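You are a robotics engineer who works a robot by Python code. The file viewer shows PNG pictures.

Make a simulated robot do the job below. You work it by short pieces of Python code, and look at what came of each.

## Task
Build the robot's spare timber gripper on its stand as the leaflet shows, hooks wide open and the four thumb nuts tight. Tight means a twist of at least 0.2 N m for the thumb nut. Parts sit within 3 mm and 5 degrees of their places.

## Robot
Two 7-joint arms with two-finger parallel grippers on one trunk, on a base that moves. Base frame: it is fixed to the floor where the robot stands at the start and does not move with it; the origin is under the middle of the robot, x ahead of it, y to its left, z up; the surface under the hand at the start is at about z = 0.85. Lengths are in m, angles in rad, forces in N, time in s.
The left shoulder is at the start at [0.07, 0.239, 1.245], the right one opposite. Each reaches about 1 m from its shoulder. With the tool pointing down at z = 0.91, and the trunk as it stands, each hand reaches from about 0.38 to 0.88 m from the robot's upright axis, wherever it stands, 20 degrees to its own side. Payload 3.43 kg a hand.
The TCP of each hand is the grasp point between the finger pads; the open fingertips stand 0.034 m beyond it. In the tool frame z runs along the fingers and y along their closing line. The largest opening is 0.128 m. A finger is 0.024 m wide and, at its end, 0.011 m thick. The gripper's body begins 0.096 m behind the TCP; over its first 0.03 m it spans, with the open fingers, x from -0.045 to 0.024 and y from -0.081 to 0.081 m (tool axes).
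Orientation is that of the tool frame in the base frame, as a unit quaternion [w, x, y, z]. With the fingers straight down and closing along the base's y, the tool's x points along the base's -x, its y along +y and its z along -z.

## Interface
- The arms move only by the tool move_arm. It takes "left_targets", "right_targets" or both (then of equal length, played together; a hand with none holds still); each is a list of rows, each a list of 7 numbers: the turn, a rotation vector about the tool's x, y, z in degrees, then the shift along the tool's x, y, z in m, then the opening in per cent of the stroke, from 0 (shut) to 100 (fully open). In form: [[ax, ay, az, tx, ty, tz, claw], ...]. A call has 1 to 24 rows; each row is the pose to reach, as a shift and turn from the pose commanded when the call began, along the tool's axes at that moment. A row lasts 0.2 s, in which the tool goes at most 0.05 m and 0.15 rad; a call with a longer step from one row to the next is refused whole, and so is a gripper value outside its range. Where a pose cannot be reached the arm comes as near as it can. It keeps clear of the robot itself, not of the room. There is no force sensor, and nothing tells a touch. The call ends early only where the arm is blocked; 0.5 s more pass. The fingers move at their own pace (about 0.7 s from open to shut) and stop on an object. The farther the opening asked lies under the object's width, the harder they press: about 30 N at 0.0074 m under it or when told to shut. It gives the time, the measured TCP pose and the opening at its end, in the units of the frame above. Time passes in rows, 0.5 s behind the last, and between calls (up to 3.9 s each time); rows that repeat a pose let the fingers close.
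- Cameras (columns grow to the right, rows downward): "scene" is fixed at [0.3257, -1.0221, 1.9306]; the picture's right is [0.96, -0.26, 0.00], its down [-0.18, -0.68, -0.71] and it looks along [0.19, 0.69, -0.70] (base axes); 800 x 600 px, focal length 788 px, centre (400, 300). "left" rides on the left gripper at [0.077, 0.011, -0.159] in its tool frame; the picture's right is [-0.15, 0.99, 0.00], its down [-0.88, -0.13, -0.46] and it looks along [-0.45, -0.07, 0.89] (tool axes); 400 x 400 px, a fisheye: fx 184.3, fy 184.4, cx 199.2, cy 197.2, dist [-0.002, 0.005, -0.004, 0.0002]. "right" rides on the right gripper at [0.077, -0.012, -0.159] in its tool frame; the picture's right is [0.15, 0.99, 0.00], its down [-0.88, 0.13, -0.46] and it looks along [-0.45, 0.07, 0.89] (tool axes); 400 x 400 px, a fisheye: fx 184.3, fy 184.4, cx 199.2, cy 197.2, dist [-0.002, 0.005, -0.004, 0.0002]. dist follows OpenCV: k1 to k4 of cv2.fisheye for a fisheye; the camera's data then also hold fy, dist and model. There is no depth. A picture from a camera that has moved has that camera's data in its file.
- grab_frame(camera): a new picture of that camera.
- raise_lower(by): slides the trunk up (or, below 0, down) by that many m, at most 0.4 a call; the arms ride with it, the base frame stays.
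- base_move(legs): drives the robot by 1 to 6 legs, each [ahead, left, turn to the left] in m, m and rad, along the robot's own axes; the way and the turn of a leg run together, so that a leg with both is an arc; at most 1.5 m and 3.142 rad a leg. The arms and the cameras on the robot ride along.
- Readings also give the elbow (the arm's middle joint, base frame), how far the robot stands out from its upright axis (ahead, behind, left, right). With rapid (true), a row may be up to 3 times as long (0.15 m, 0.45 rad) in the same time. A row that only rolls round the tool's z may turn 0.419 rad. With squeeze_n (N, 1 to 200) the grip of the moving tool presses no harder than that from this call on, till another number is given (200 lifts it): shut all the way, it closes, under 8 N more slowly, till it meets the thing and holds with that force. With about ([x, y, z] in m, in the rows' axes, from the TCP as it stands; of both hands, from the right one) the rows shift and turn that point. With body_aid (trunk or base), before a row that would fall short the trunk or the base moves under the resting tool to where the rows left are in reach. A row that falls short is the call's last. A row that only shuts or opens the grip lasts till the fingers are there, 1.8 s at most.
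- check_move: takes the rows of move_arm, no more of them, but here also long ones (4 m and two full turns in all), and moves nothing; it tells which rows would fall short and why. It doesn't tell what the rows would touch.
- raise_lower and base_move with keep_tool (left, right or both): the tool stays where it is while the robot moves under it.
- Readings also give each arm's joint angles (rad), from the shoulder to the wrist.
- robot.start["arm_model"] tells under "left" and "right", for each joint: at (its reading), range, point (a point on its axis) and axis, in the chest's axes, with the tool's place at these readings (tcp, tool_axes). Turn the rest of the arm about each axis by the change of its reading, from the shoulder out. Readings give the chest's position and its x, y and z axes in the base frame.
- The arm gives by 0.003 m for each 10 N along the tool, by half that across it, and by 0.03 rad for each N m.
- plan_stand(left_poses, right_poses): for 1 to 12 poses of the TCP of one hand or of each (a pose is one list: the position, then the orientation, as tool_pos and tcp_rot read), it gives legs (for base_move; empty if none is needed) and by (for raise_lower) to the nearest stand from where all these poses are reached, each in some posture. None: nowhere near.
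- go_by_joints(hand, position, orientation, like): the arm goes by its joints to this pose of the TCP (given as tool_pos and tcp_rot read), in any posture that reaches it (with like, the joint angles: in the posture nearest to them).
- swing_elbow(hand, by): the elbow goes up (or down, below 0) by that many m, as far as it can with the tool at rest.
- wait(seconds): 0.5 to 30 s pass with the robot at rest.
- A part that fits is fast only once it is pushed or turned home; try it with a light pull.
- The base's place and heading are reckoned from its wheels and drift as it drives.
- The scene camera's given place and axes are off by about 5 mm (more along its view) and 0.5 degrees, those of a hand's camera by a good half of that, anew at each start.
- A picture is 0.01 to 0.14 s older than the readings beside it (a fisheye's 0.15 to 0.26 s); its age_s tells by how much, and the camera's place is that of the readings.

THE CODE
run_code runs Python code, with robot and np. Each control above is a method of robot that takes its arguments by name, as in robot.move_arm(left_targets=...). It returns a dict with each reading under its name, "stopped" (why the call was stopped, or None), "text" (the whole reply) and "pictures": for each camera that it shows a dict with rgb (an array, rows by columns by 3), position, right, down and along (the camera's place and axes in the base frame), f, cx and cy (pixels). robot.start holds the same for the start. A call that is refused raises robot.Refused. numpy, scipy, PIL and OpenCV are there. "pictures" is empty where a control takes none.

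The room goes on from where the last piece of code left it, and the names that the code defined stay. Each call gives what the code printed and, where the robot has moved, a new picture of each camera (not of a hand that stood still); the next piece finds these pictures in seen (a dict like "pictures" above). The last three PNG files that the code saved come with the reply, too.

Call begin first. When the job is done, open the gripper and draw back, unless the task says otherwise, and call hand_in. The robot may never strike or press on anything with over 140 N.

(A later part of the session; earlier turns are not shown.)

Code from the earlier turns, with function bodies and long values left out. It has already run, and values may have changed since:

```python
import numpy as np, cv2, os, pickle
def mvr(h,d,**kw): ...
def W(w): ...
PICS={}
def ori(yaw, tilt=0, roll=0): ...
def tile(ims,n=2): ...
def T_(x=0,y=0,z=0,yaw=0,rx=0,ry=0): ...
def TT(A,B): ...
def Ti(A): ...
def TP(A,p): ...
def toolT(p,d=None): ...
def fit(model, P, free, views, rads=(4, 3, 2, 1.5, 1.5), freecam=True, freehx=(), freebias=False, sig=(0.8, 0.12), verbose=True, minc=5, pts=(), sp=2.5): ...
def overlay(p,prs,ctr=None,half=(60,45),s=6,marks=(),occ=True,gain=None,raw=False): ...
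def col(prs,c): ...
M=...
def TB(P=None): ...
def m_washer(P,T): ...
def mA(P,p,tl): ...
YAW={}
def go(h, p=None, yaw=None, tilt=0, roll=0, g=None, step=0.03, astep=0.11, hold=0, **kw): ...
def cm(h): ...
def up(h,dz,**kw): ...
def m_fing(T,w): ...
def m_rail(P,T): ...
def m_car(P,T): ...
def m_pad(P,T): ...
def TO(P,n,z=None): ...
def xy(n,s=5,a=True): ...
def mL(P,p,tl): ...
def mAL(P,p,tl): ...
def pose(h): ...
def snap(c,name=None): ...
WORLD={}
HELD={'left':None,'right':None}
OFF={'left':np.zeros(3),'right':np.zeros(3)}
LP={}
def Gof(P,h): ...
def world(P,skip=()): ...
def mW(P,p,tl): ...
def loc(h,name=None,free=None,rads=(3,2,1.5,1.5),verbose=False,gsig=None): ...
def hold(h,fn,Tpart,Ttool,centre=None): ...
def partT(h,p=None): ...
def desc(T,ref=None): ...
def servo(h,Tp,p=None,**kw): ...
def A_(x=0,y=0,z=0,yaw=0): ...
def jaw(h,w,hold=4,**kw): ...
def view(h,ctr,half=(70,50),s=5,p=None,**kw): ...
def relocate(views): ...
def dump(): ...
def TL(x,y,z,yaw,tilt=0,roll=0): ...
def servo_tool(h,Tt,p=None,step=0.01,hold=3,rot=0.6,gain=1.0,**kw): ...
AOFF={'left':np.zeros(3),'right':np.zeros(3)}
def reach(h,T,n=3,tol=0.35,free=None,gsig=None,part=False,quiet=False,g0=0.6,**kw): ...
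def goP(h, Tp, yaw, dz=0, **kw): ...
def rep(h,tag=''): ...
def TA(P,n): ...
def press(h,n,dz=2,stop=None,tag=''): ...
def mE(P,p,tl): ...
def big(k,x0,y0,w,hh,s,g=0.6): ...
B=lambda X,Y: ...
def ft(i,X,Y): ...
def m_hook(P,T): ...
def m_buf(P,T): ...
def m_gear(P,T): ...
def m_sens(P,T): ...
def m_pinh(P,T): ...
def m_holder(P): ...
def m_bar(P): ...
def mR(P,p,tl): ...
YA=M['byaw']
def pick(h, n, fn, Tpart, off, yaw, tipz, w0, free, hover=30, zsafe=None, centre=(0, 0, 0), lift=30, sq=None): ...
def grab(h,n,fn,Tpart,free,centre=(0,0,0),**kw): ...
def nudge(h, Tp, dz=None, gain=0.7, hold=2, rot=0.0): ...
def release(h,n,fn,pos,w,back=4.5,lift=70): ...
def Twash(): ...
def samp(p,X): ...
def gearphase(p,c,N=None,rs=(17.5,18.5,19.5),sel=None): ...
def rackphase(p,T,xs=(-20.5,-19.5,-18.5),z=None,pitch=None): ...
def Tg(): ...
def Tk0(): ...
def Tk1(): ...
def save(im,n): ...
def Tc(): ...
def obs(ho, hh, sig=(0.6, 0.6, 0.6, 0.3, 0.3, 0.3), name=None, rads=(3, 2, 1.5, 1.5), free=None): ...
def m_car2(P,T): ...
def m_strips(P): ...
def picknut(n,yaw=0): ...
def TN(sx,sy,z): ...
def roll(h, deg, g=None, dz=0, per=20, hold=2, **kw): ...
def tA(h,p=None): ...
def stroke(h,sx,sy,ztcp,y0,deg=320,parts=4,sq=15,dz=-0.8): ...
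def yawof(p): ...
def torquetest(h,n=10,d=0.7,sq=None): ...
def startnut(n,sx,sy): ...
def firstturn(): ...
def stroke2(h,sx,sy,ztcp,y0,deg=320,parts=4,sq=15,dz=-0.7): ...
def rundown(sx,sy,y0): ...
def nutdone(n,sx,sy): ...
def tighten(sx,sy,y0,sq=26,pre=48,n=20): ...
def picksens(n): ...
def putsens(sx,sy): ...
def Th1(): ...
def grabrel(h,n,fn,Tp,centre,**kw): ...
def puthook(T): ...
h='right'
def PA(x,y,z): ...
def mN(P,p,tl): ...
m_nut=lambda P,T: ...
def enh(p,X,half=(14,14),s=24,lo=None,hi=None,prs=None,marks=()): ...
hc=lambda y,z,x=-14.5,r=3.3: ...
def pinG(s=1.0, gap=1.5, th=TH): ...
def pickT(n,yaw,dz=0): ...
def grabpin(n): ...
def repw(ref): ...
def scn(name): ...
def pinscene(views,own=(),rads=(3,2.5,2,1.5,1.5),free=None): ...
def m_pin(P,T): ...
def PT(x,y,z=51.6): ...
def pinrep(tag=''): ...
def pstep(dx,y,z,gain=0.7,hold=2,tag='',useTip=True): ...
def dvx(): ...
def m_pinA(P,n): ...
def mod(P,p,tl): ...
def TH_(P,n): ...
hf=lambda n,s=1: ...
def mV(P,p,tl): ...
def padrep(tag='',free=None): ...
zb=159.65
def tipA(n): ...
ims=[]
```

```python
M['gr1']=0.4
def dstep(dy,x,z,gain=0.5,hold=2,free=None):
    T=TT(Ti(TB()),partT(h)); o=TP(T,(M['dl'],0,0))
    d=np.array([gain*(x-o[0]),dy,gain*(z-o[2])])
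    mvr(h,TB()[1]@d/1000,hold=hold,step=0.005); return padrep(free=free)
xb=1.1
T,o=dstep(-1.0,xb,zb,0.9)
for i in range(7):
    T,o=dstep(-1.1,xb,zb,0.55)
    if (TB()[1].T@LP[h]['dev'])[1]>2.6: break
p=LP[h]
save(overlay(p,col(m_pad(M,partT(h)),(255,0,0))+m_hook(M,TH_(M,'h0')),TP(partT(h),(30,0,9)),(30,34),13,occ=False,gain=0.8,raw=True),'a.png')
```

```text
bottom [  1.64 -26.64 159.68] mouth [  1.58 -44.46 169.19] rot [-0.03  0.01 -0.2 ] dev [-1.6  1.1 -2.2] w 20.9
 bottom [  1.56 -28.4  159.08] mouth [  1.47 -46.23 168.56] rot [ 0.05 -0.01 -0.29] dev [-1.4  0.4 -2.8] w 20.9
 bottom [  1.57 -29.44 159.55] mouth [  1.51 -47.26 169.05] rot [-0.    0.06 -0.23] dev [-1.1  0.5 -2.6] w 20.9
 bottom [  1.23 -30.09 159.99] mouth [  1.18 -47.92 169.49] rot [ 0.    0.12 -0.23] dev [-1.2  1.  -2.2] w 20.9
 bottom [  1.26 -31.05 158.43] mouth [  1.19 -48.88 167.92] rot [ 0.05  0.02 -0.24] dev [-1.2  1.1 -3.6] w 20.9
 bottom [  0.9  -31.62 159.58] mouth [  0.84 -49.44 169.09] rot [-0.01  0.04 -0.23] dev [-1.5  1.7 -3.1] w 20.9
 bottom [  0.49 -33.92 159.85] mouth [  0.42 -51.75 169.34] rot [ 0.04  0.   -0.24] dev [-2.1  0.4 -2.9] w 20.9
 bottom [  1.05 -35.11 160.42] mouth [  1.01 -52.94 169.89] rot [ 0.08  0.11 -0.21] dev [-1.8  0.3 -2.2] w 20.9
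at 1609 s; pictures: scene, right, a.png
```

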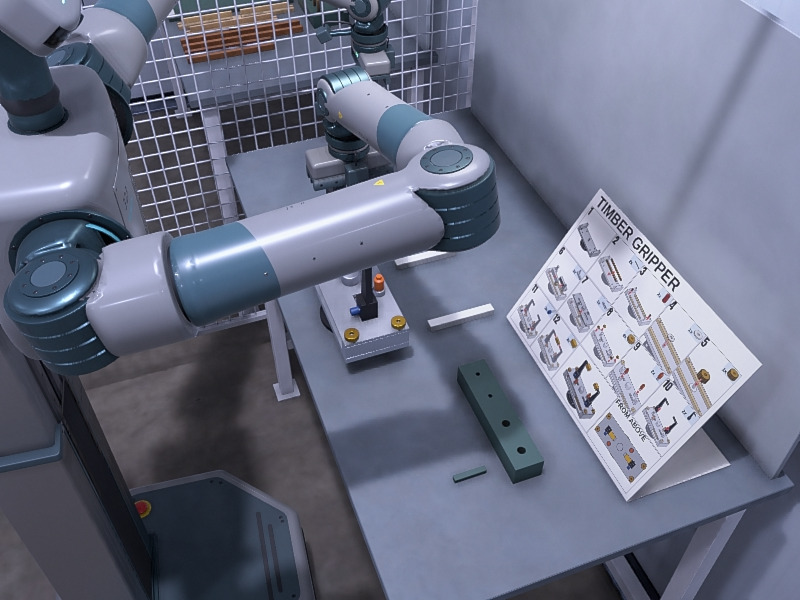

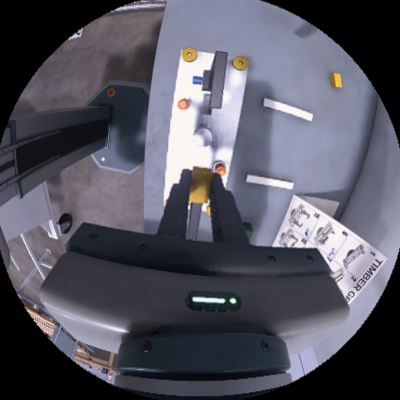

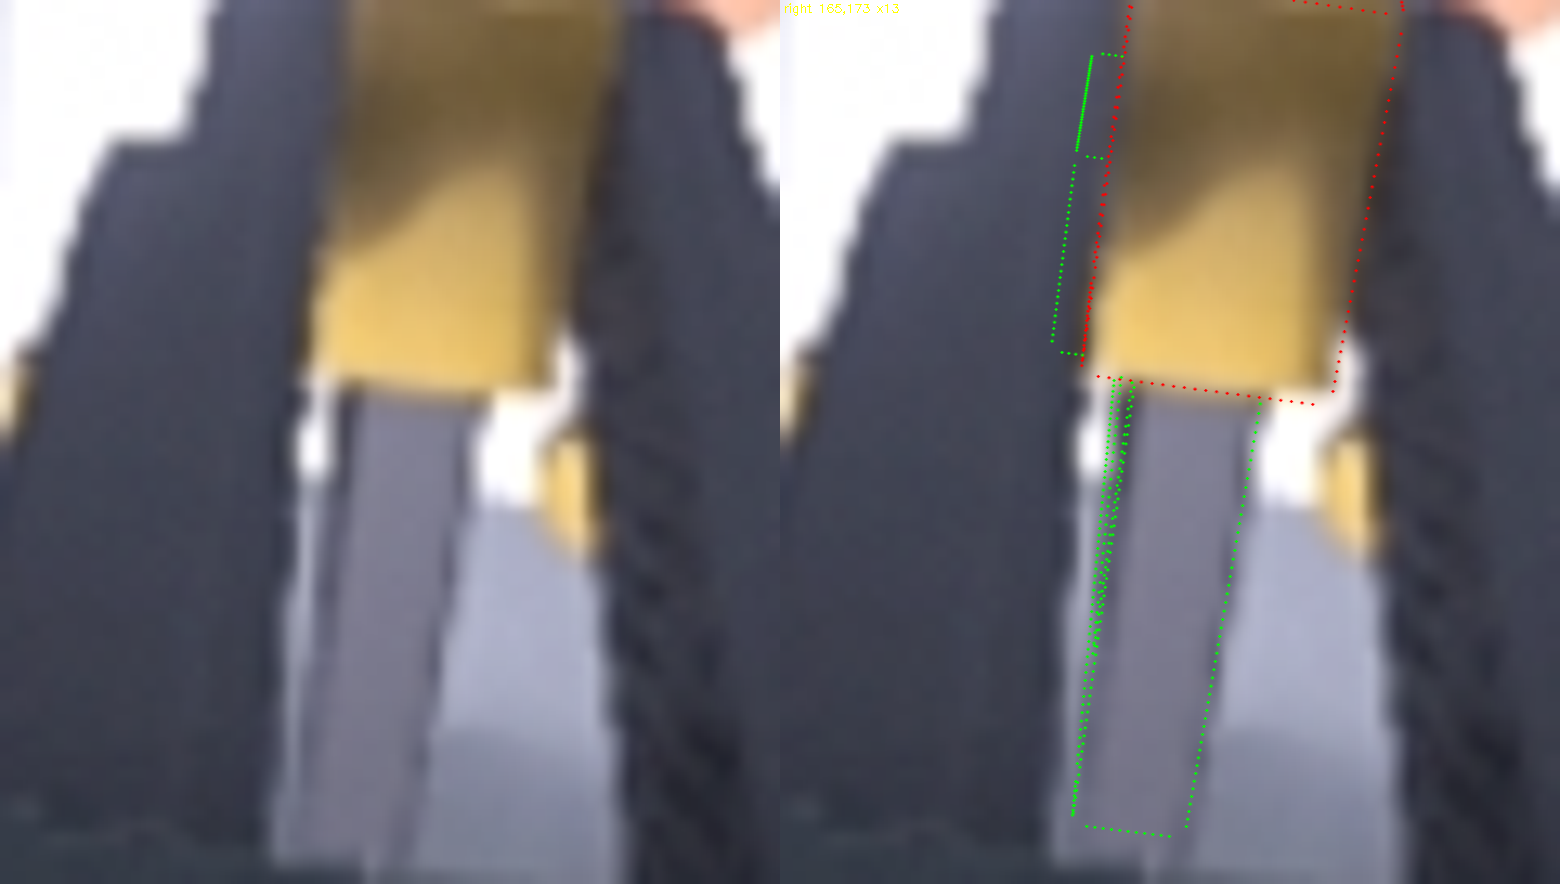

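```python
s=scn('S14'); s['occ']=[]
a=overlay(s,world(M),PA(0,-94,85),(30,42),12,gain=0.7,raw=True)
p=LP[h]
b=overlay(p,world(M),PA(0,85,120),(30,42),12,gain=0.8)
save(np.hstack([a,b])[:, :2200],'a.png')
```

```text
at 1609 s; pictures: a.png
```

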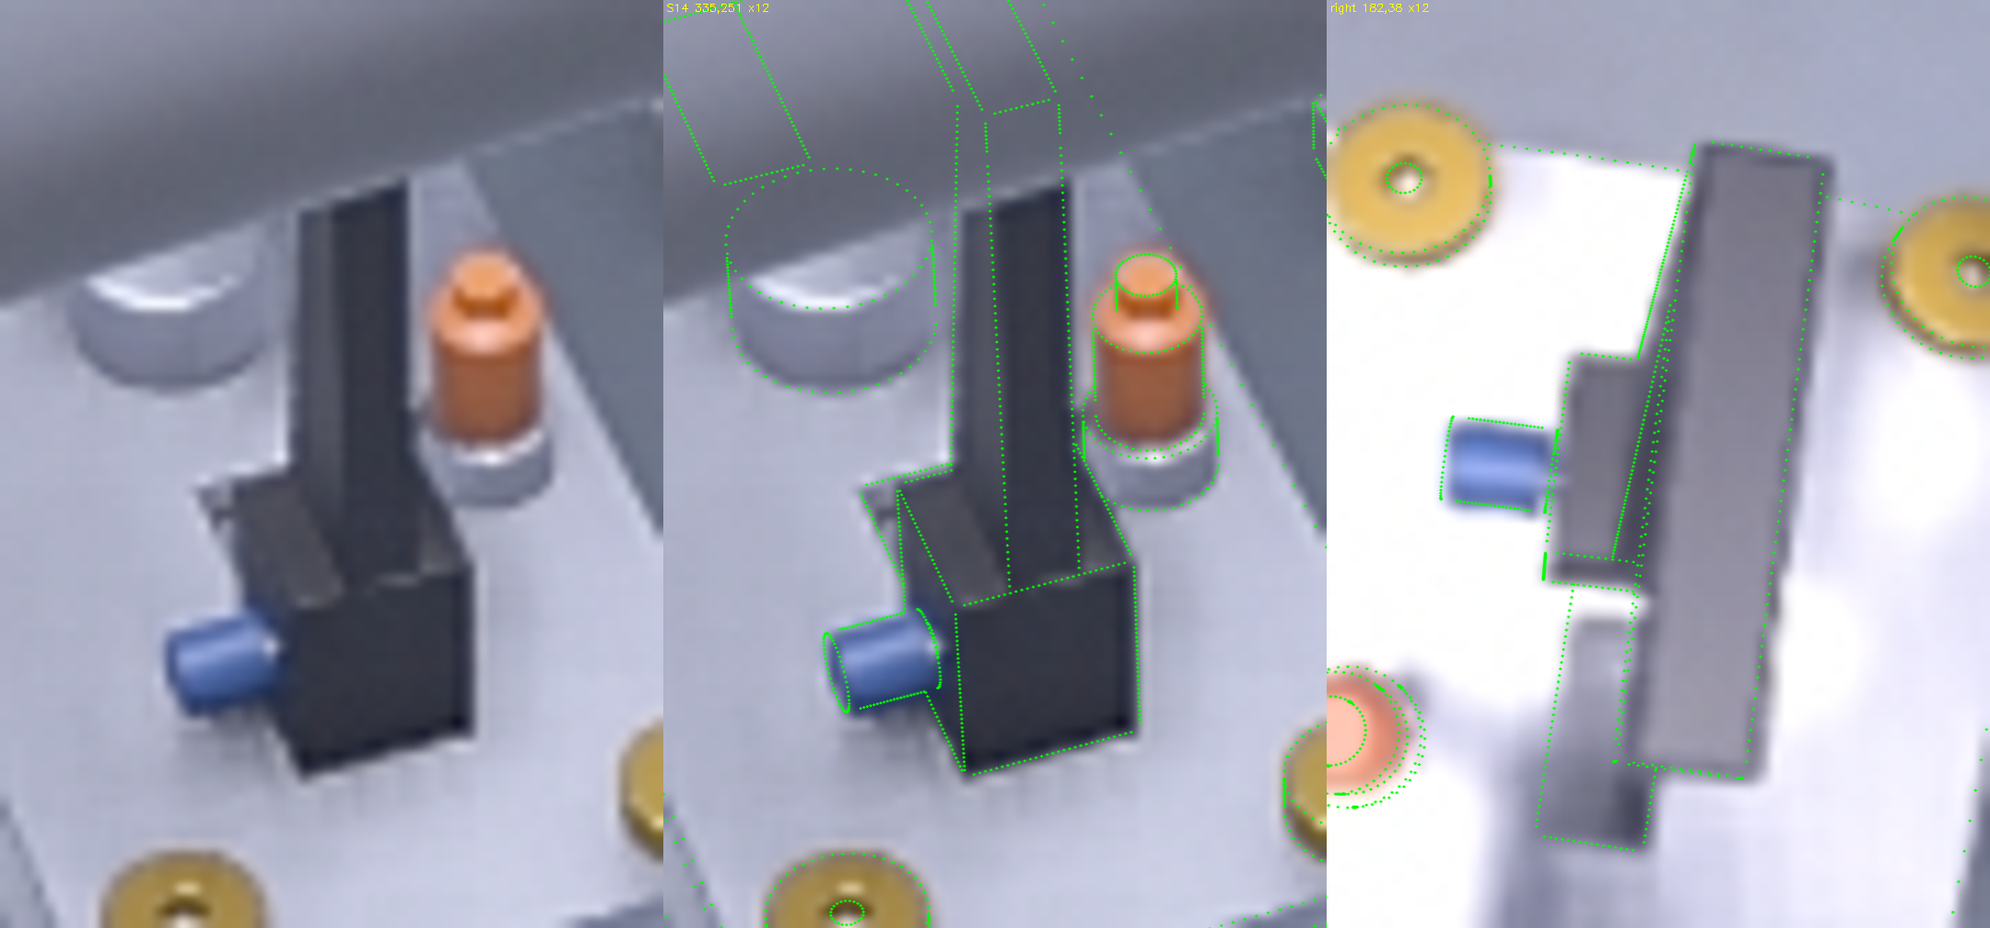

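```python
def dvy(): return (TB()[1].T@LP[h]['dev'])[1]
for i in range(5):
    T,o=dstep(-1.2,xb,zb,0.4)
    if dvy()>2.2: break
s=scn('S15'); s['occ']=[]
a=overlay(s,world(M),PA(0,-94,85),(26,42),11,gain=0.7)
p=LP[h]
b=overlay(p,world(M),PA(0,85,120),(26,42),11,gain=0.8)
c=overlay(p,col(m_pad(M,partT(h)),(255,0,0))+m_hook(M,TH_(M,'h0')),TP(partT(h),(25,0,9)),(26,42),11,occ=False,gain=0.8)
save(np.hstack([a,b,c]),'a.png')
```

```text
bottom [  2.27 -37.68 159.61] mouth [  2.21 -55.53 169.07] rot [ 0.15  0.19 -0.28] dev [-0.6 -1.1 -2.7] w 20.9
 bottom [ -0.09 -38.14 159.23] mouth [ -0.14 -55.98 168.71] rot [ 0.04 -0.02 -0.17] dev [-2.7 -0.3 -3.1] w 20.9
 bottom [  0.32 -39.11 159.46] mouth [  0.24 -56.93 168.95] rot [ 0.03 -0.01 -0.25] dev [-2.7 -0.1 -3.1] w 20.9
 bottom [  0.9  -39.84 159.79] mouth [  0.84 -57.67 169.29] rot [-0.01  0.02 -0.2 ] dev [-2.5  0.4 -2.8] w 20.9
 bottom [  1.46 -40.94 159.5 ] mouth [  1.39 -58.76 169.01] rot [-0.02 -0.01 -0.22] dev [-2.1  0.5 -3.1] w 20.9
at 1612 s; pictures: scene, right, a.png
```

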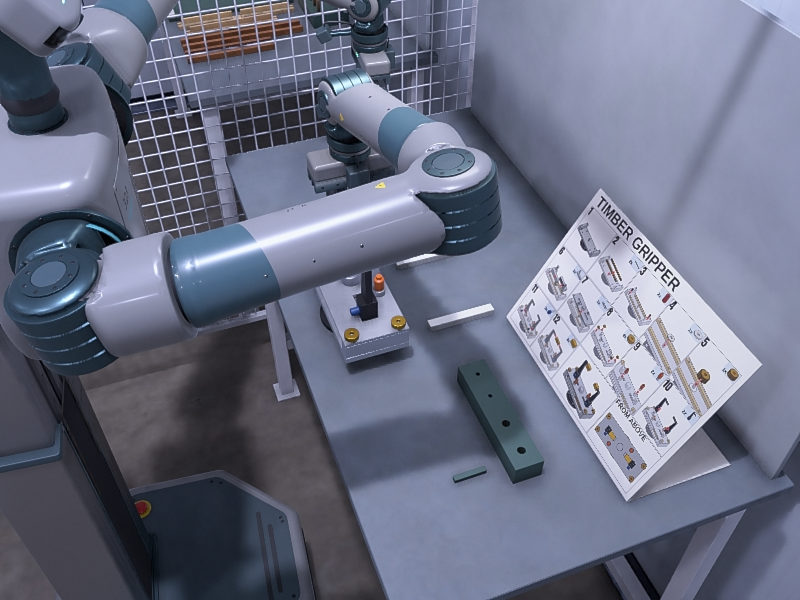

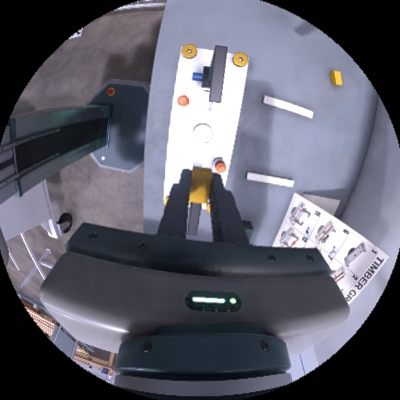

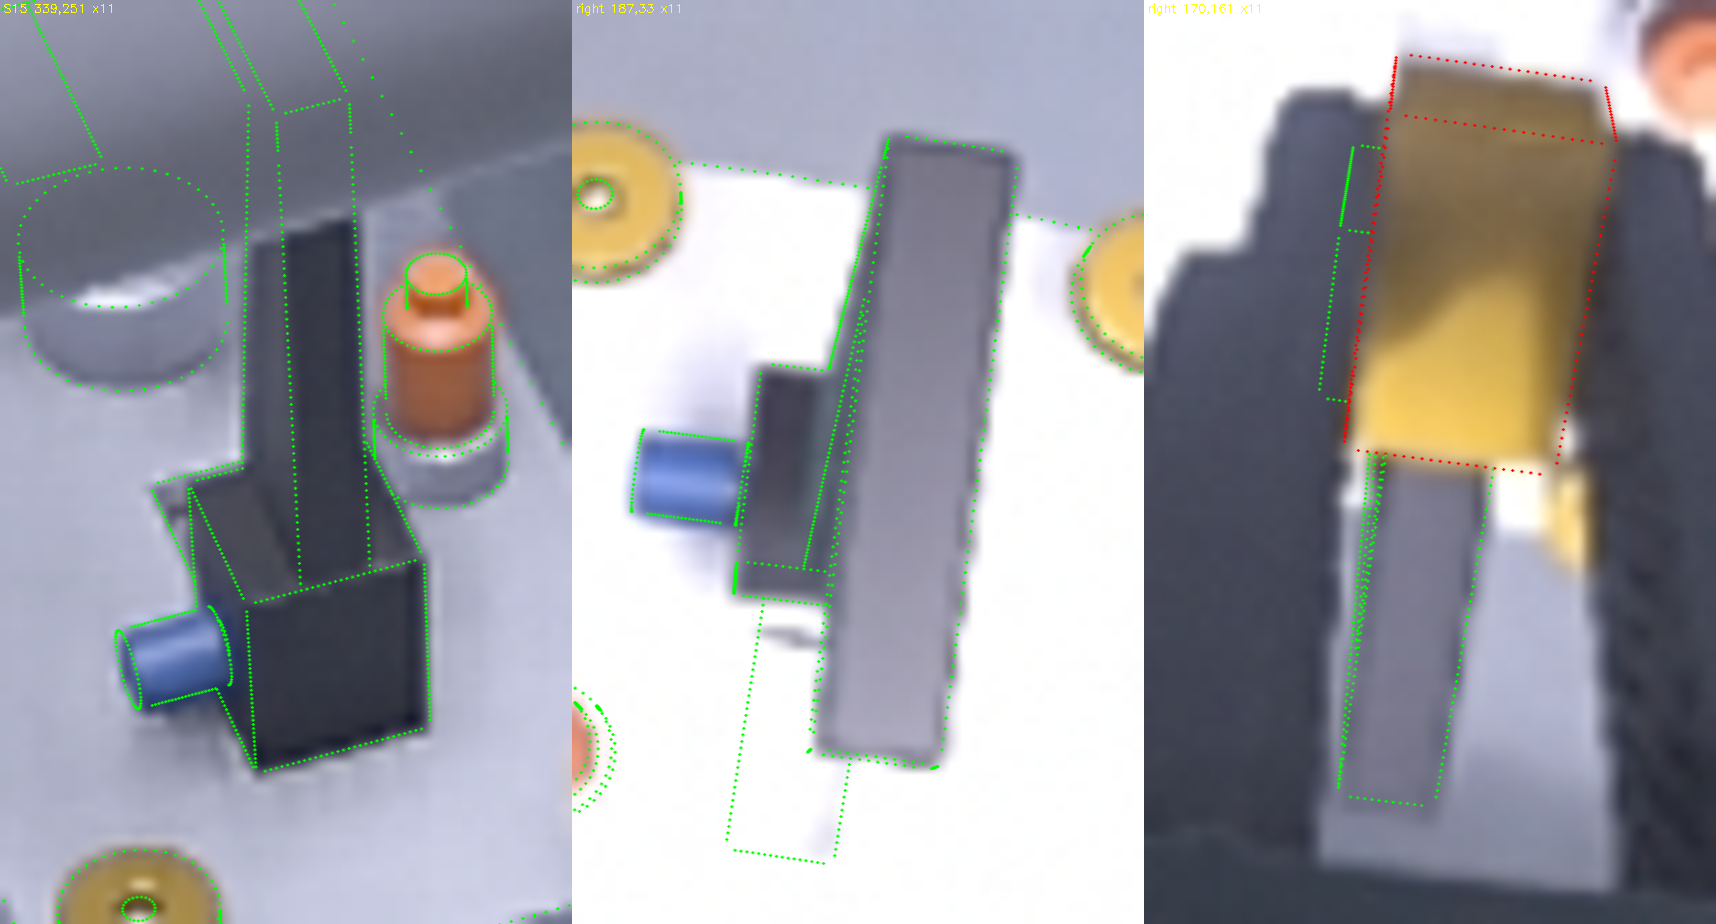

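```python
for dy in (3,3,3,3,2.5,2,2,1.5,1.5,1.5,1.5,1.2,1.2,1.2,1.2,1.2,1.2):
    T,o=dstep(-dy,xb,zb+0.2,0.25)
    if dvy()>2.8: break
def padpics(n):
    s=scn(None); s['occ']=[]
    a=overlay(s,world(M),PA(0,-94,85),(26,42),11,gain=0.7)
    p=LP[h]
    b=overlay(p,world(M),PA(0,85,120),(26,42),11,gain=0.8)
    c=overlay(p,col(m_pad(M,partT(h)),(255,0,0))+m_hook(M,TH_(M,n)),TP(partT(h),(15,0,9)),(26,42),11,occ=False,gain=0.8)
    save(np.hstack([a,b,c]),'a.png')
padpics('h0')
```

```text
bottom [  1.2 -42.9 159.3] mouth [  1.11 -60.73 168.79] rot [ 0.04 -0.04 -0.25] dev [-2.3  1.5 -3.3] w 20.9
 bottom [  1.62 -46.22 160.26] mouth [  1.56 -64.06 169.73] rot [ 0.1   0.01 -0.22] dev [-1.8  1.2 -2.5] w 20.9
 bottom [  1.98 -49.35 160.48] mouth [  1.93 -67.19 169.95] rot [ 0.09  0.01 -0.19] dev [-1.3  1.1 -2.2] w 20.9
 bottom [  2.59 -52.58 160.71] mouth [  2.53 -70.41 170.19] rot [ 0.06  0.   -0.19] dev [-0.5  0.9 -1.8] w 20.9
 bottom [  1.16 -55.4  159.15] mouth [  1.09 -73.23 168.62] rot [ 0.08 -0.07 -0.22] dev [-1.6  0.5 -3.2] w 20.9
 bottom [  1.79 -57.12 159.58] mouth [  1.74 -74.95 169.06] rot [ 0.05  0.04 -0.17] dev [-0.9  0.8 -2.9] w 20.9
 bottom [  1.12 -58.54 160.17] mouth [  1.06 -76.36 169.66] rot [ 0.03 -0.03 -0.18] dev [-1.5  1.4 -2.4] w 20.9
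 bottom [  1.13 -60.64 159.75] mouth [  1.06 -78.48 169.24] rot [ 0.04 -0.   -0.24] dev [-1.5  0.8 -2.8] w 20.9
 bottom [  1.24 -62.29 160.12] mouth [  1.18 -80.13 169.59] rot [ 0.08  0.01 -0.21] dev [-1.4  0.6 -2.4] w 20.9
 bottom [  0.98 -63.   159.97] mouth [  0.91 -80.83 169.46] rot [ 0.05 -0.   -0.22] dev [-1.6  1.4 -2.5] w 20.9
 bottom [  1.06 -65.4  159.64] mouth [  0.98 -83.22 169.13] rot [ 0.02 -0.06 -0.22] dev [-1.6  0.6 -2.8] w 20.9
 bottom [  0.8  -65.84 159.68] mouth [  0.73 -83.67 169.17] rot [ 0.02 -0.05 -0.18] dev [-1.9  1.3 -2.8] w 20.9
 bottom [  1.04 -67.06 160.11] mouth [  1.01 -84.93 169.52] rot [ 0.31  0.05 -0.11] dev [-1.7  1.1 -2.4] w 20.9
 bottom [  0.82 -67.93 159.85] mouth [  0.77 -85.82 169.22] rot [ 0.41 -0.04 -0.14] dev [-2.   1.4 -2.6] w 20.9
 bottom [  0.5  -69.15 160.07] mouth [  0.45 -87.04 169.43] rot [ 0.44 -0.07 -0.11] dev [-2.4  1.3 -2.5] w 20.9
 bottom [  0.47 -69.76 160.47] mouth [  0.42 -87.67 169.79] rot [ 0.57 -0.07 -0.1 ] dev [-2.6  1.9 -2. ] w 20.9
 bottom [  0.86 -70.71 160.92] mouth [  0.83 -88.66 170.16] rot [ 0.82  0.   -0.11] dev [-2.3  2.  -1.5] w 20.9
at 1624 s; pictures: scene, right, a.png
```

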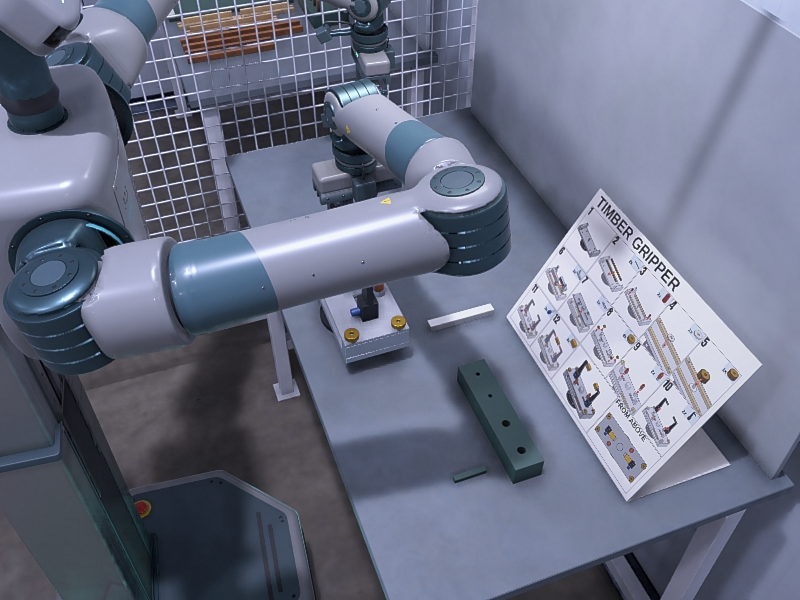

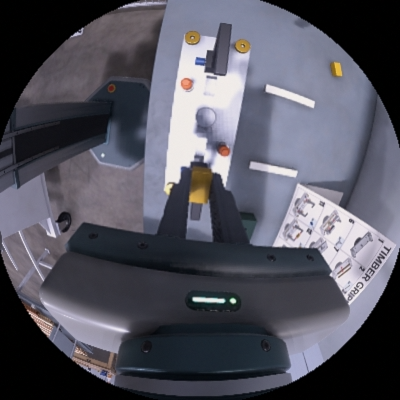

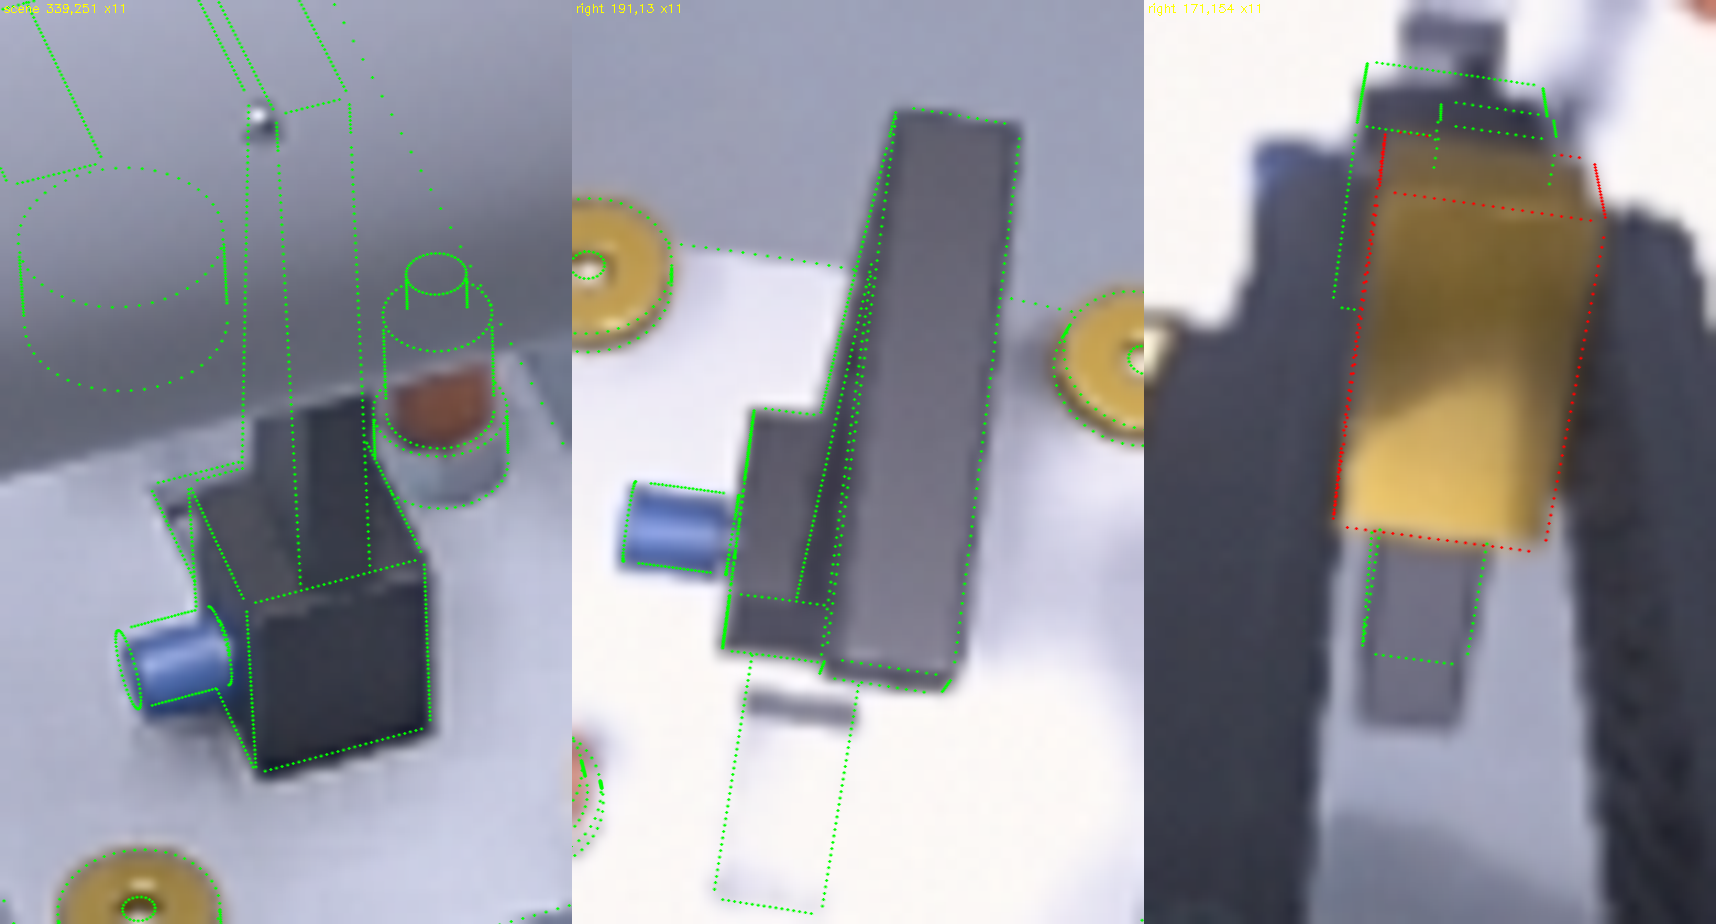

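```python
def padon(n,init=None):
    p=LP[h]; P=dict(M); P.update(init or {})
    fit(mW,P,{n+'x':1,n+'y':2,n+'rx':2,n+'ry':0.5,n+'z':0.7},[p],rads=(3,2,1.5,1.5),freecam=False)
    Tp=partT(h); Th=TH_(P,n); D=TT(Ti(Th),Tp)
    print('pad mouth from post centre',np.round(TP(D,(M['dl'],0,9.5)),2),'hook top y',np.round(TP(TT(Ti(TB()),Th),(-14.4,0,136)),1))
    return P,overlay(p,col(m_pad(M,Tp),(255,0,0))+m_hook(P,Th),TP(Tp,(15,0,9)),(26,42),11,occ=False,gain=0.8)
PICS['V7']=LP[h]
P,im=padon('h0',dict(h0y=-96.2,h0rx=2.7)); save(im,'a.png')
```

```text
h0x=1.29(0.44) h0y=-96.87(0.45) h0rx=2.86(0.35) h0ry=-0.03(0.22) h0z=35.78(0.69) | [(1528, 0.31)]
pad mouth from post centre [ 14.16   0.4  133.83] hook top y [   1.2 -117.3  170.9]
at 1624 s; pictures: a.png
```

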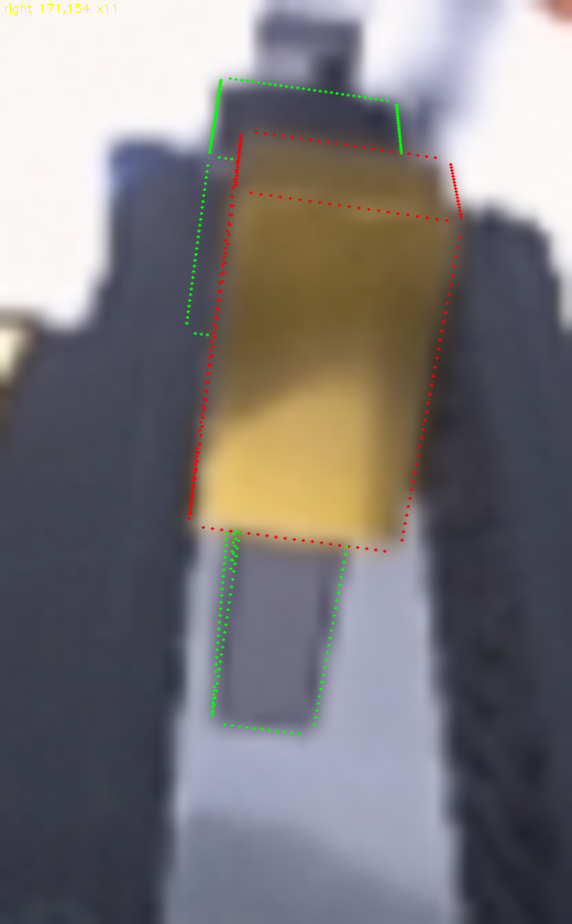

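```python
for dy in (3,3,1.8,1.2):
    T,o=dstep(dy,1.1,zb+0.1,0.4)
    if o[1]>-81.2: break
P,im=padon('h0',dict(h0y=-95.,h0rx=0.3)); save(im,'a.png')
```

```text
bottom [  0.63 -69.74 160.68] mouth [  0.59 -87.64 170.03] rot [ 0.46 -0.08 -0.09] dev [-2.7  0.1 -1.4] w 20.9
 bottom [  0.99 -67.91 159.7 ] mouth [  0.96 -85.78 169.11] rot [ 0.27  0.05 -0.15] dev [-2.5 -0.9 -2. ] w 20.9
 bottom [  1.17 -66.37 159.04] mouth [  1.1  -84.21 168.51] rot [ 0.09  0.02 -0.24] dev [-2.4 -1.1 -2.7] w 20.9
 bottom [  1.56 -65.09 159.38] mouth [  1.48 -82.92 168.86] rot [ 0.04 -0.   -0.24] dev [-2.  -1.  -2.7] w 20.9
h0x=1.03(0.45) h0y=-95.06(0.62) h0rx=0.65(0.40) h0ry=0.00(0.24) h0z=35.78(0.69) | [(1474, 0.29)]
pad mouth from post centre [ 13.49  -0.44 132.94] hook top y [   1.  -110.8  171.6]
at 1627 s; pictures: scene, right, a.png
```

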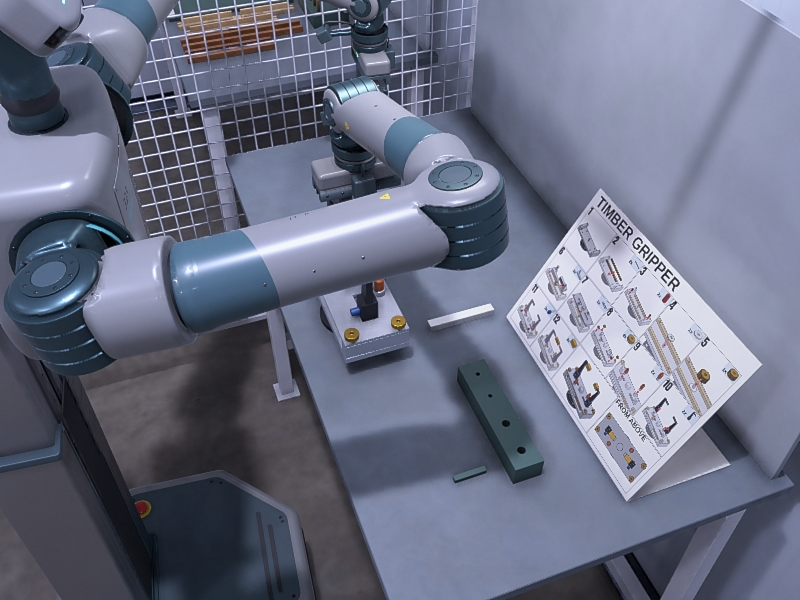

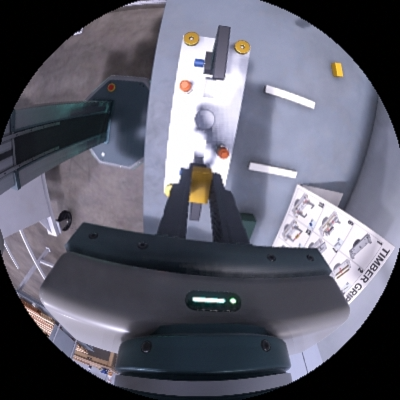

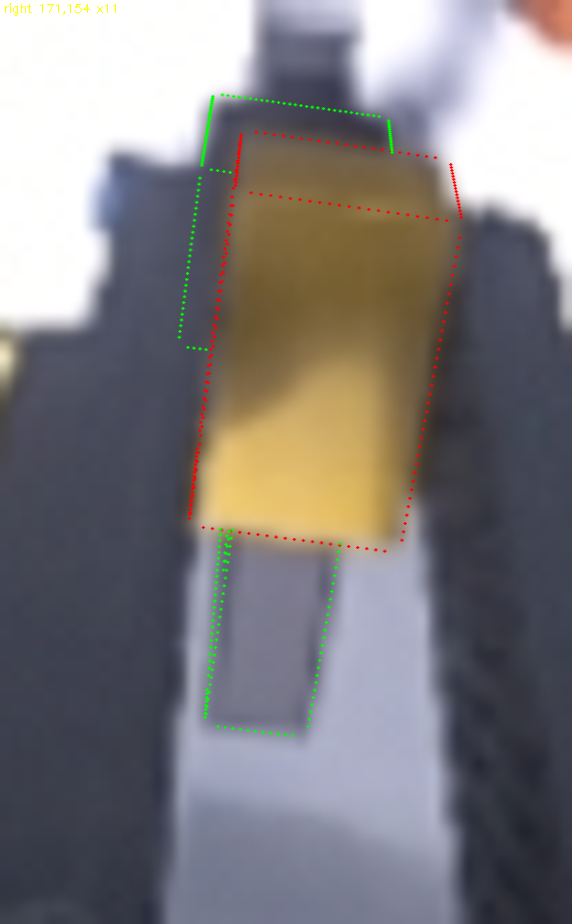

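```python
T,o=dstep(1.3,1.1,zb-0.1,0.4)
P,im=padon('h0',dict(h0y=-95.,h0rx=0.1))
print(jaw(h,40)); HELD[h]=None
M.update(h0y=-95.,h0rx=0.,h0ry=0.,d1m=13.6,d1h=122.5,d1w=0.)
def m_padA(P,n,hk): return m_pad(P,TT(TH_(P,hk),T_(P[n+'m']+P['dl'],P[n+'w'],P[n+'h'],180)))
WORLD['d1']=lambda P:m_padA(P,'d1','h0')
up(h,45,step=0.012,hold=2)
p=loc(h,'V8',free={**hf('h0',0.7),'d1m':1.,'d1w':0.5,'h1y':0.7})
save(view(h,PA(0,-70,160),(45,50),9,raw=True,gain=0.8),'a.png')
```

```text
bottom [  0.86 -63.35 159.25] mouth [  0.77 -81.17 168.76] rot [-0.06 -0.04 -0.27] dev [-2.6 -0.5 -2.9] w 20.9
h0x=0.96(0.48) h0y=-94.80(0.49) h0rx=0.07(0.35) h0ry=-0.09(0.24) h0z=35.75(0.69) | [(1509, 0.3)]
pad mouth from post centre [ 13.78   0.01 133.  ] hook top y [   0.7 -109.4  171.7]
39.800000000000004
h0x=1.31(0.45) h0y=-95.22(0.56) h0a=90.04(0.43) h0rx=0.15(0.32) h0ry=-0.09(0.24) d1m=13.63(0.58) d1w=0.04(0.34) h1y=93.95(0.34) | [(1413, 0.35)]
at 1630 s; pictures: scene, right, a.png
```

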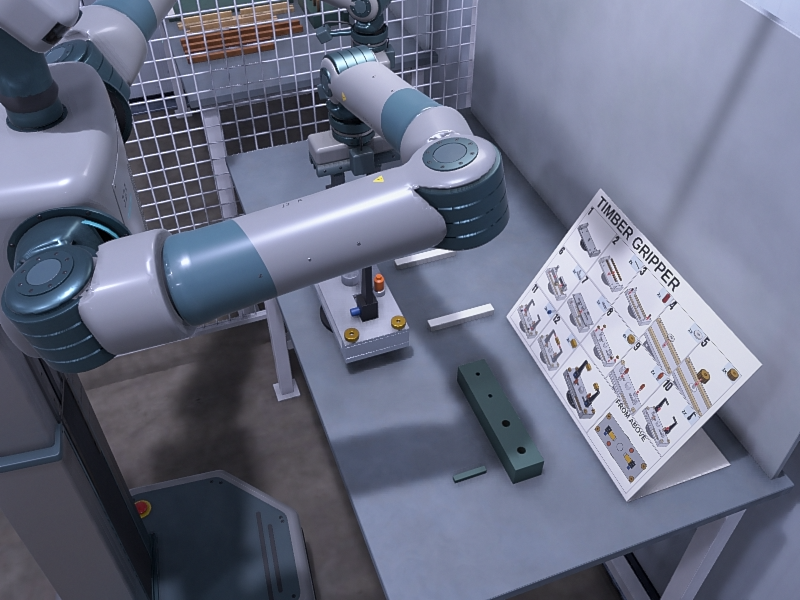

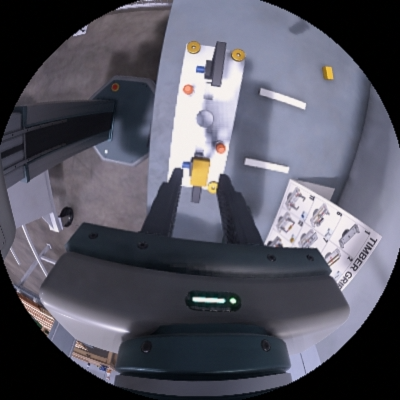

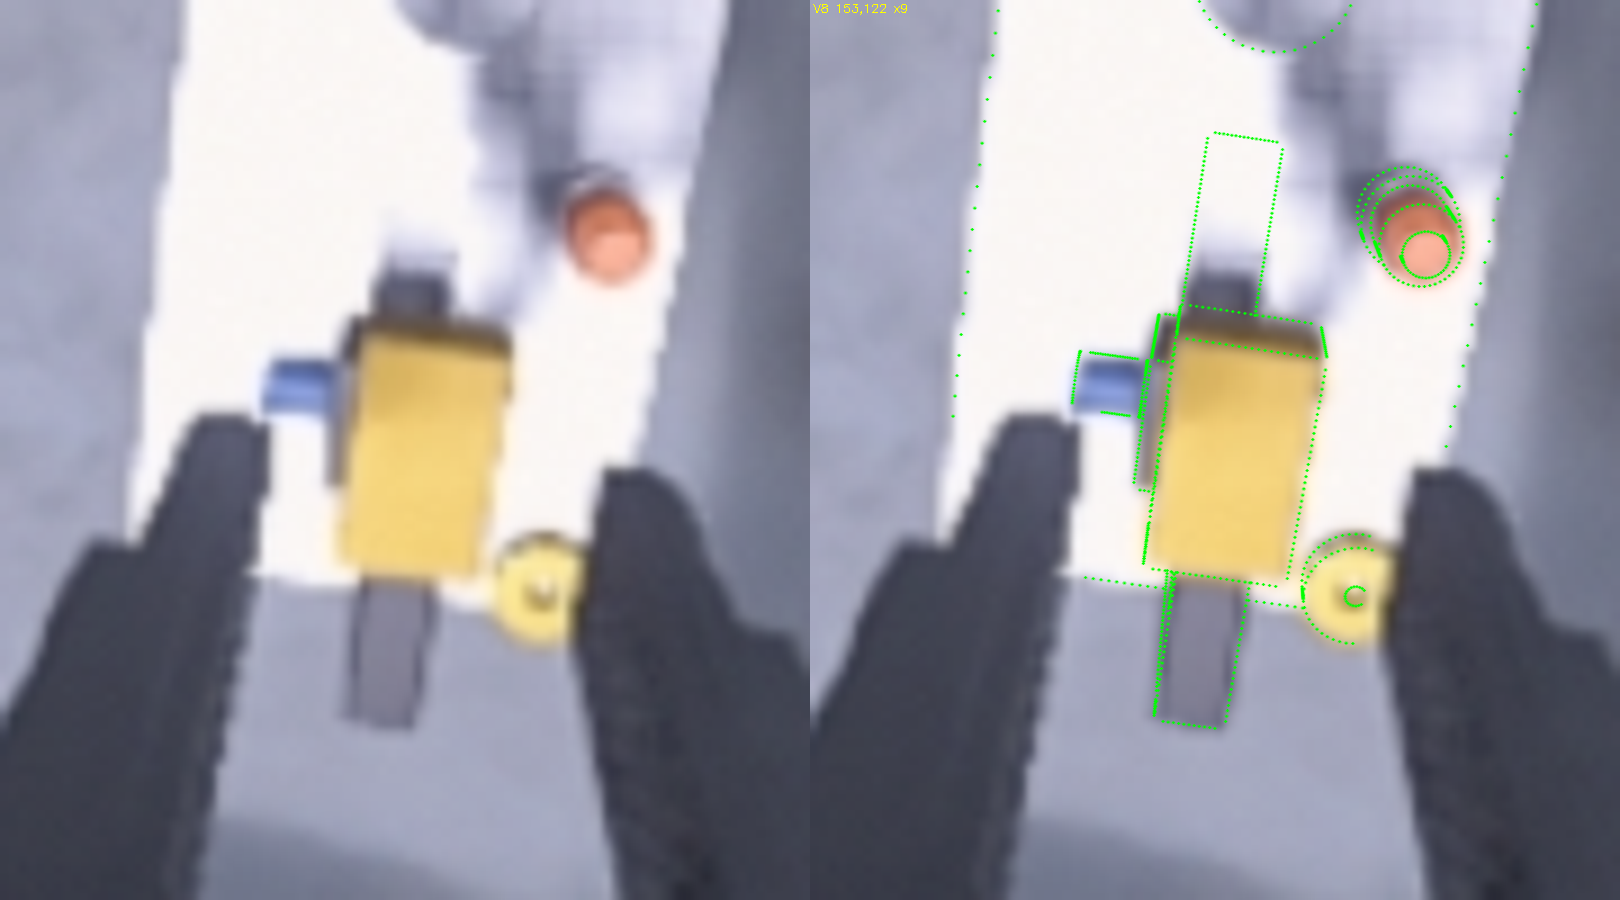

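```python
def pinch(hk,n):
    Th=TH_(M,hk); c=TP(Th,((M[n+'m']+2*M['dl']-14.4)/2,0,0)); c[2]=M['bz']+161+34
    go(h,c+[0,0,45],YAW[h],g=W(0.08)); go(h,c+[0,0,45],5.5); go(h,c+[0,0,20],5.5,step=0.012,hold=3)
    p=loc(h); OFF[h]=p['dev'].copy(); AOFF[h]=p['adev']*0.6
    reach(h,(c,ori(YA)),3,tol=0.5)
    return c
c=pinch('h0','d1')
save(view(h,c-[0,0,28],(60,45),7,raw=True,gain=0.8),'a.png')
```

```text
err [-0.06  1.04  0.75] [ 0.04 -0.19 -0.06] dev [-1.9  1.1 -1.3] [-0.25 -0.3  -0.12]
 err [ 0.51  0.08 -0.28] [ 0.05 -0.2  -0.06] dev [-1.4  1.  -1.7] [-0.22 -0.38 -0.14]
 err [0.72 0.65 0.  ] [ 0.18  0.34 -0.06] dev [-0.7  1.7 -1.7] [-0.08  0.08 -0.16]
at 1640 s; pictures: scene, right, a.png
```

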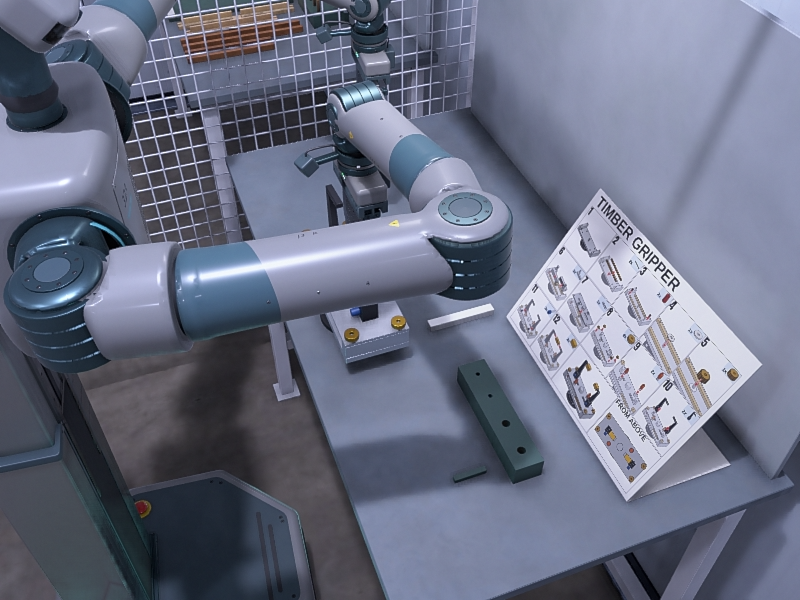

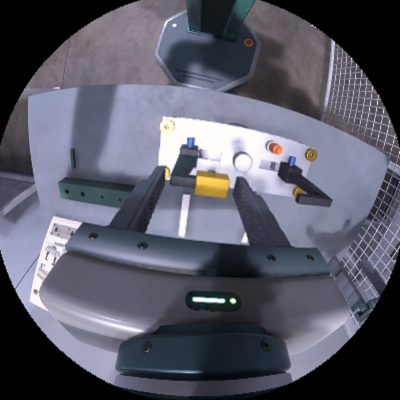

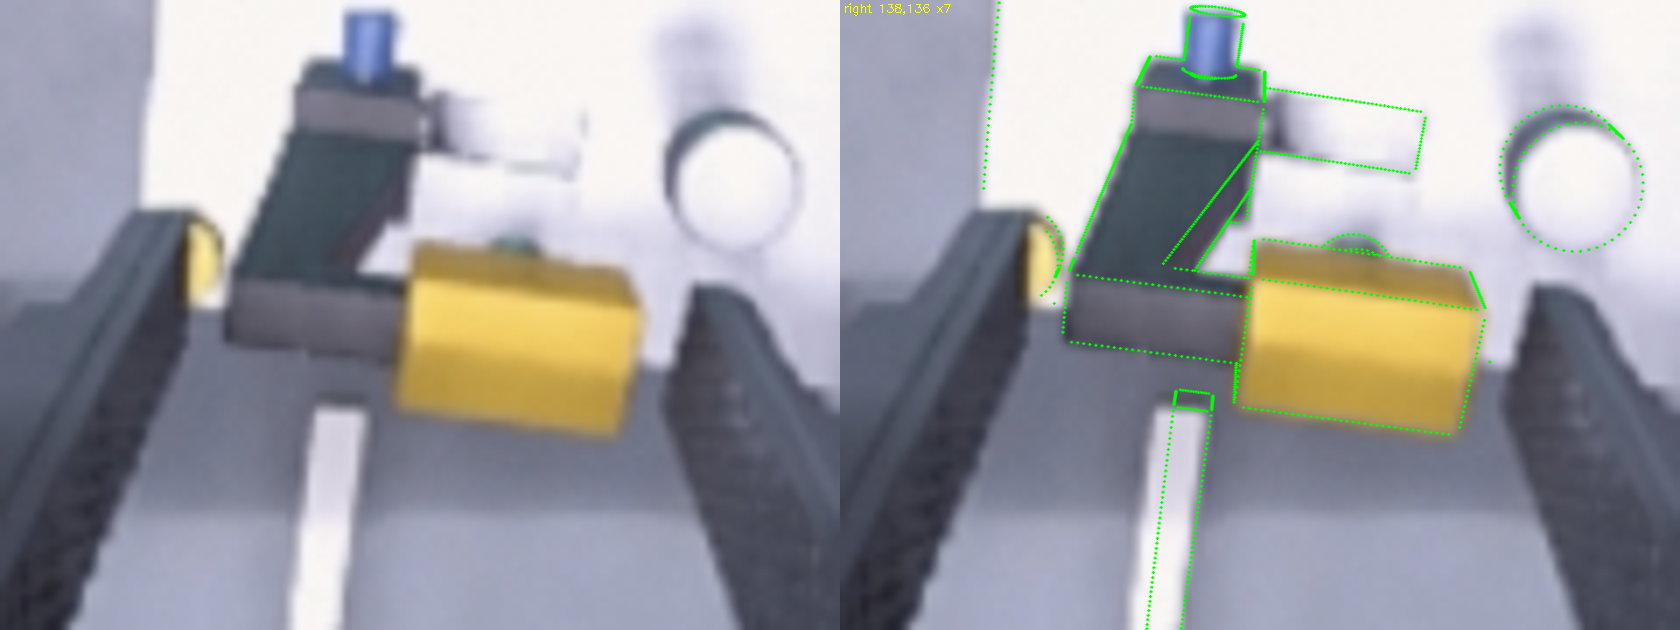

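```python
mvr(h,TB()[1]@np.array([-0.5,-1.3,0])/1000,hold=2); p=loc(h); print(toolT(p)[0]-c)
jaw(h,68,hold=3)
for f in (3,6,12,20,200):
    print(f,round(jaw(h,0,hold=6,squeeze_n=f),2))
print(round(jaw(h,0,hold=6),2))
p=loc(h,'V9',free={'h0y':1,'h0rx':0.7,'d1m':1})
save(view(h,c-[0,0,28],(50,35),9,raw=True,gain=0.8),'a.png')
```

```text
[-0.1007 -1.9432 -0.1061]
3 63.5
6 63.8
12 63.4
20 63.0
200 62.8
62.8
h0y=-95.28(0.36) h0rx=0.21(0.29) d1m=13.02(0.44) | [(1584, 0.26)]
at 1654 s; pictures: scene, right, a.png
```

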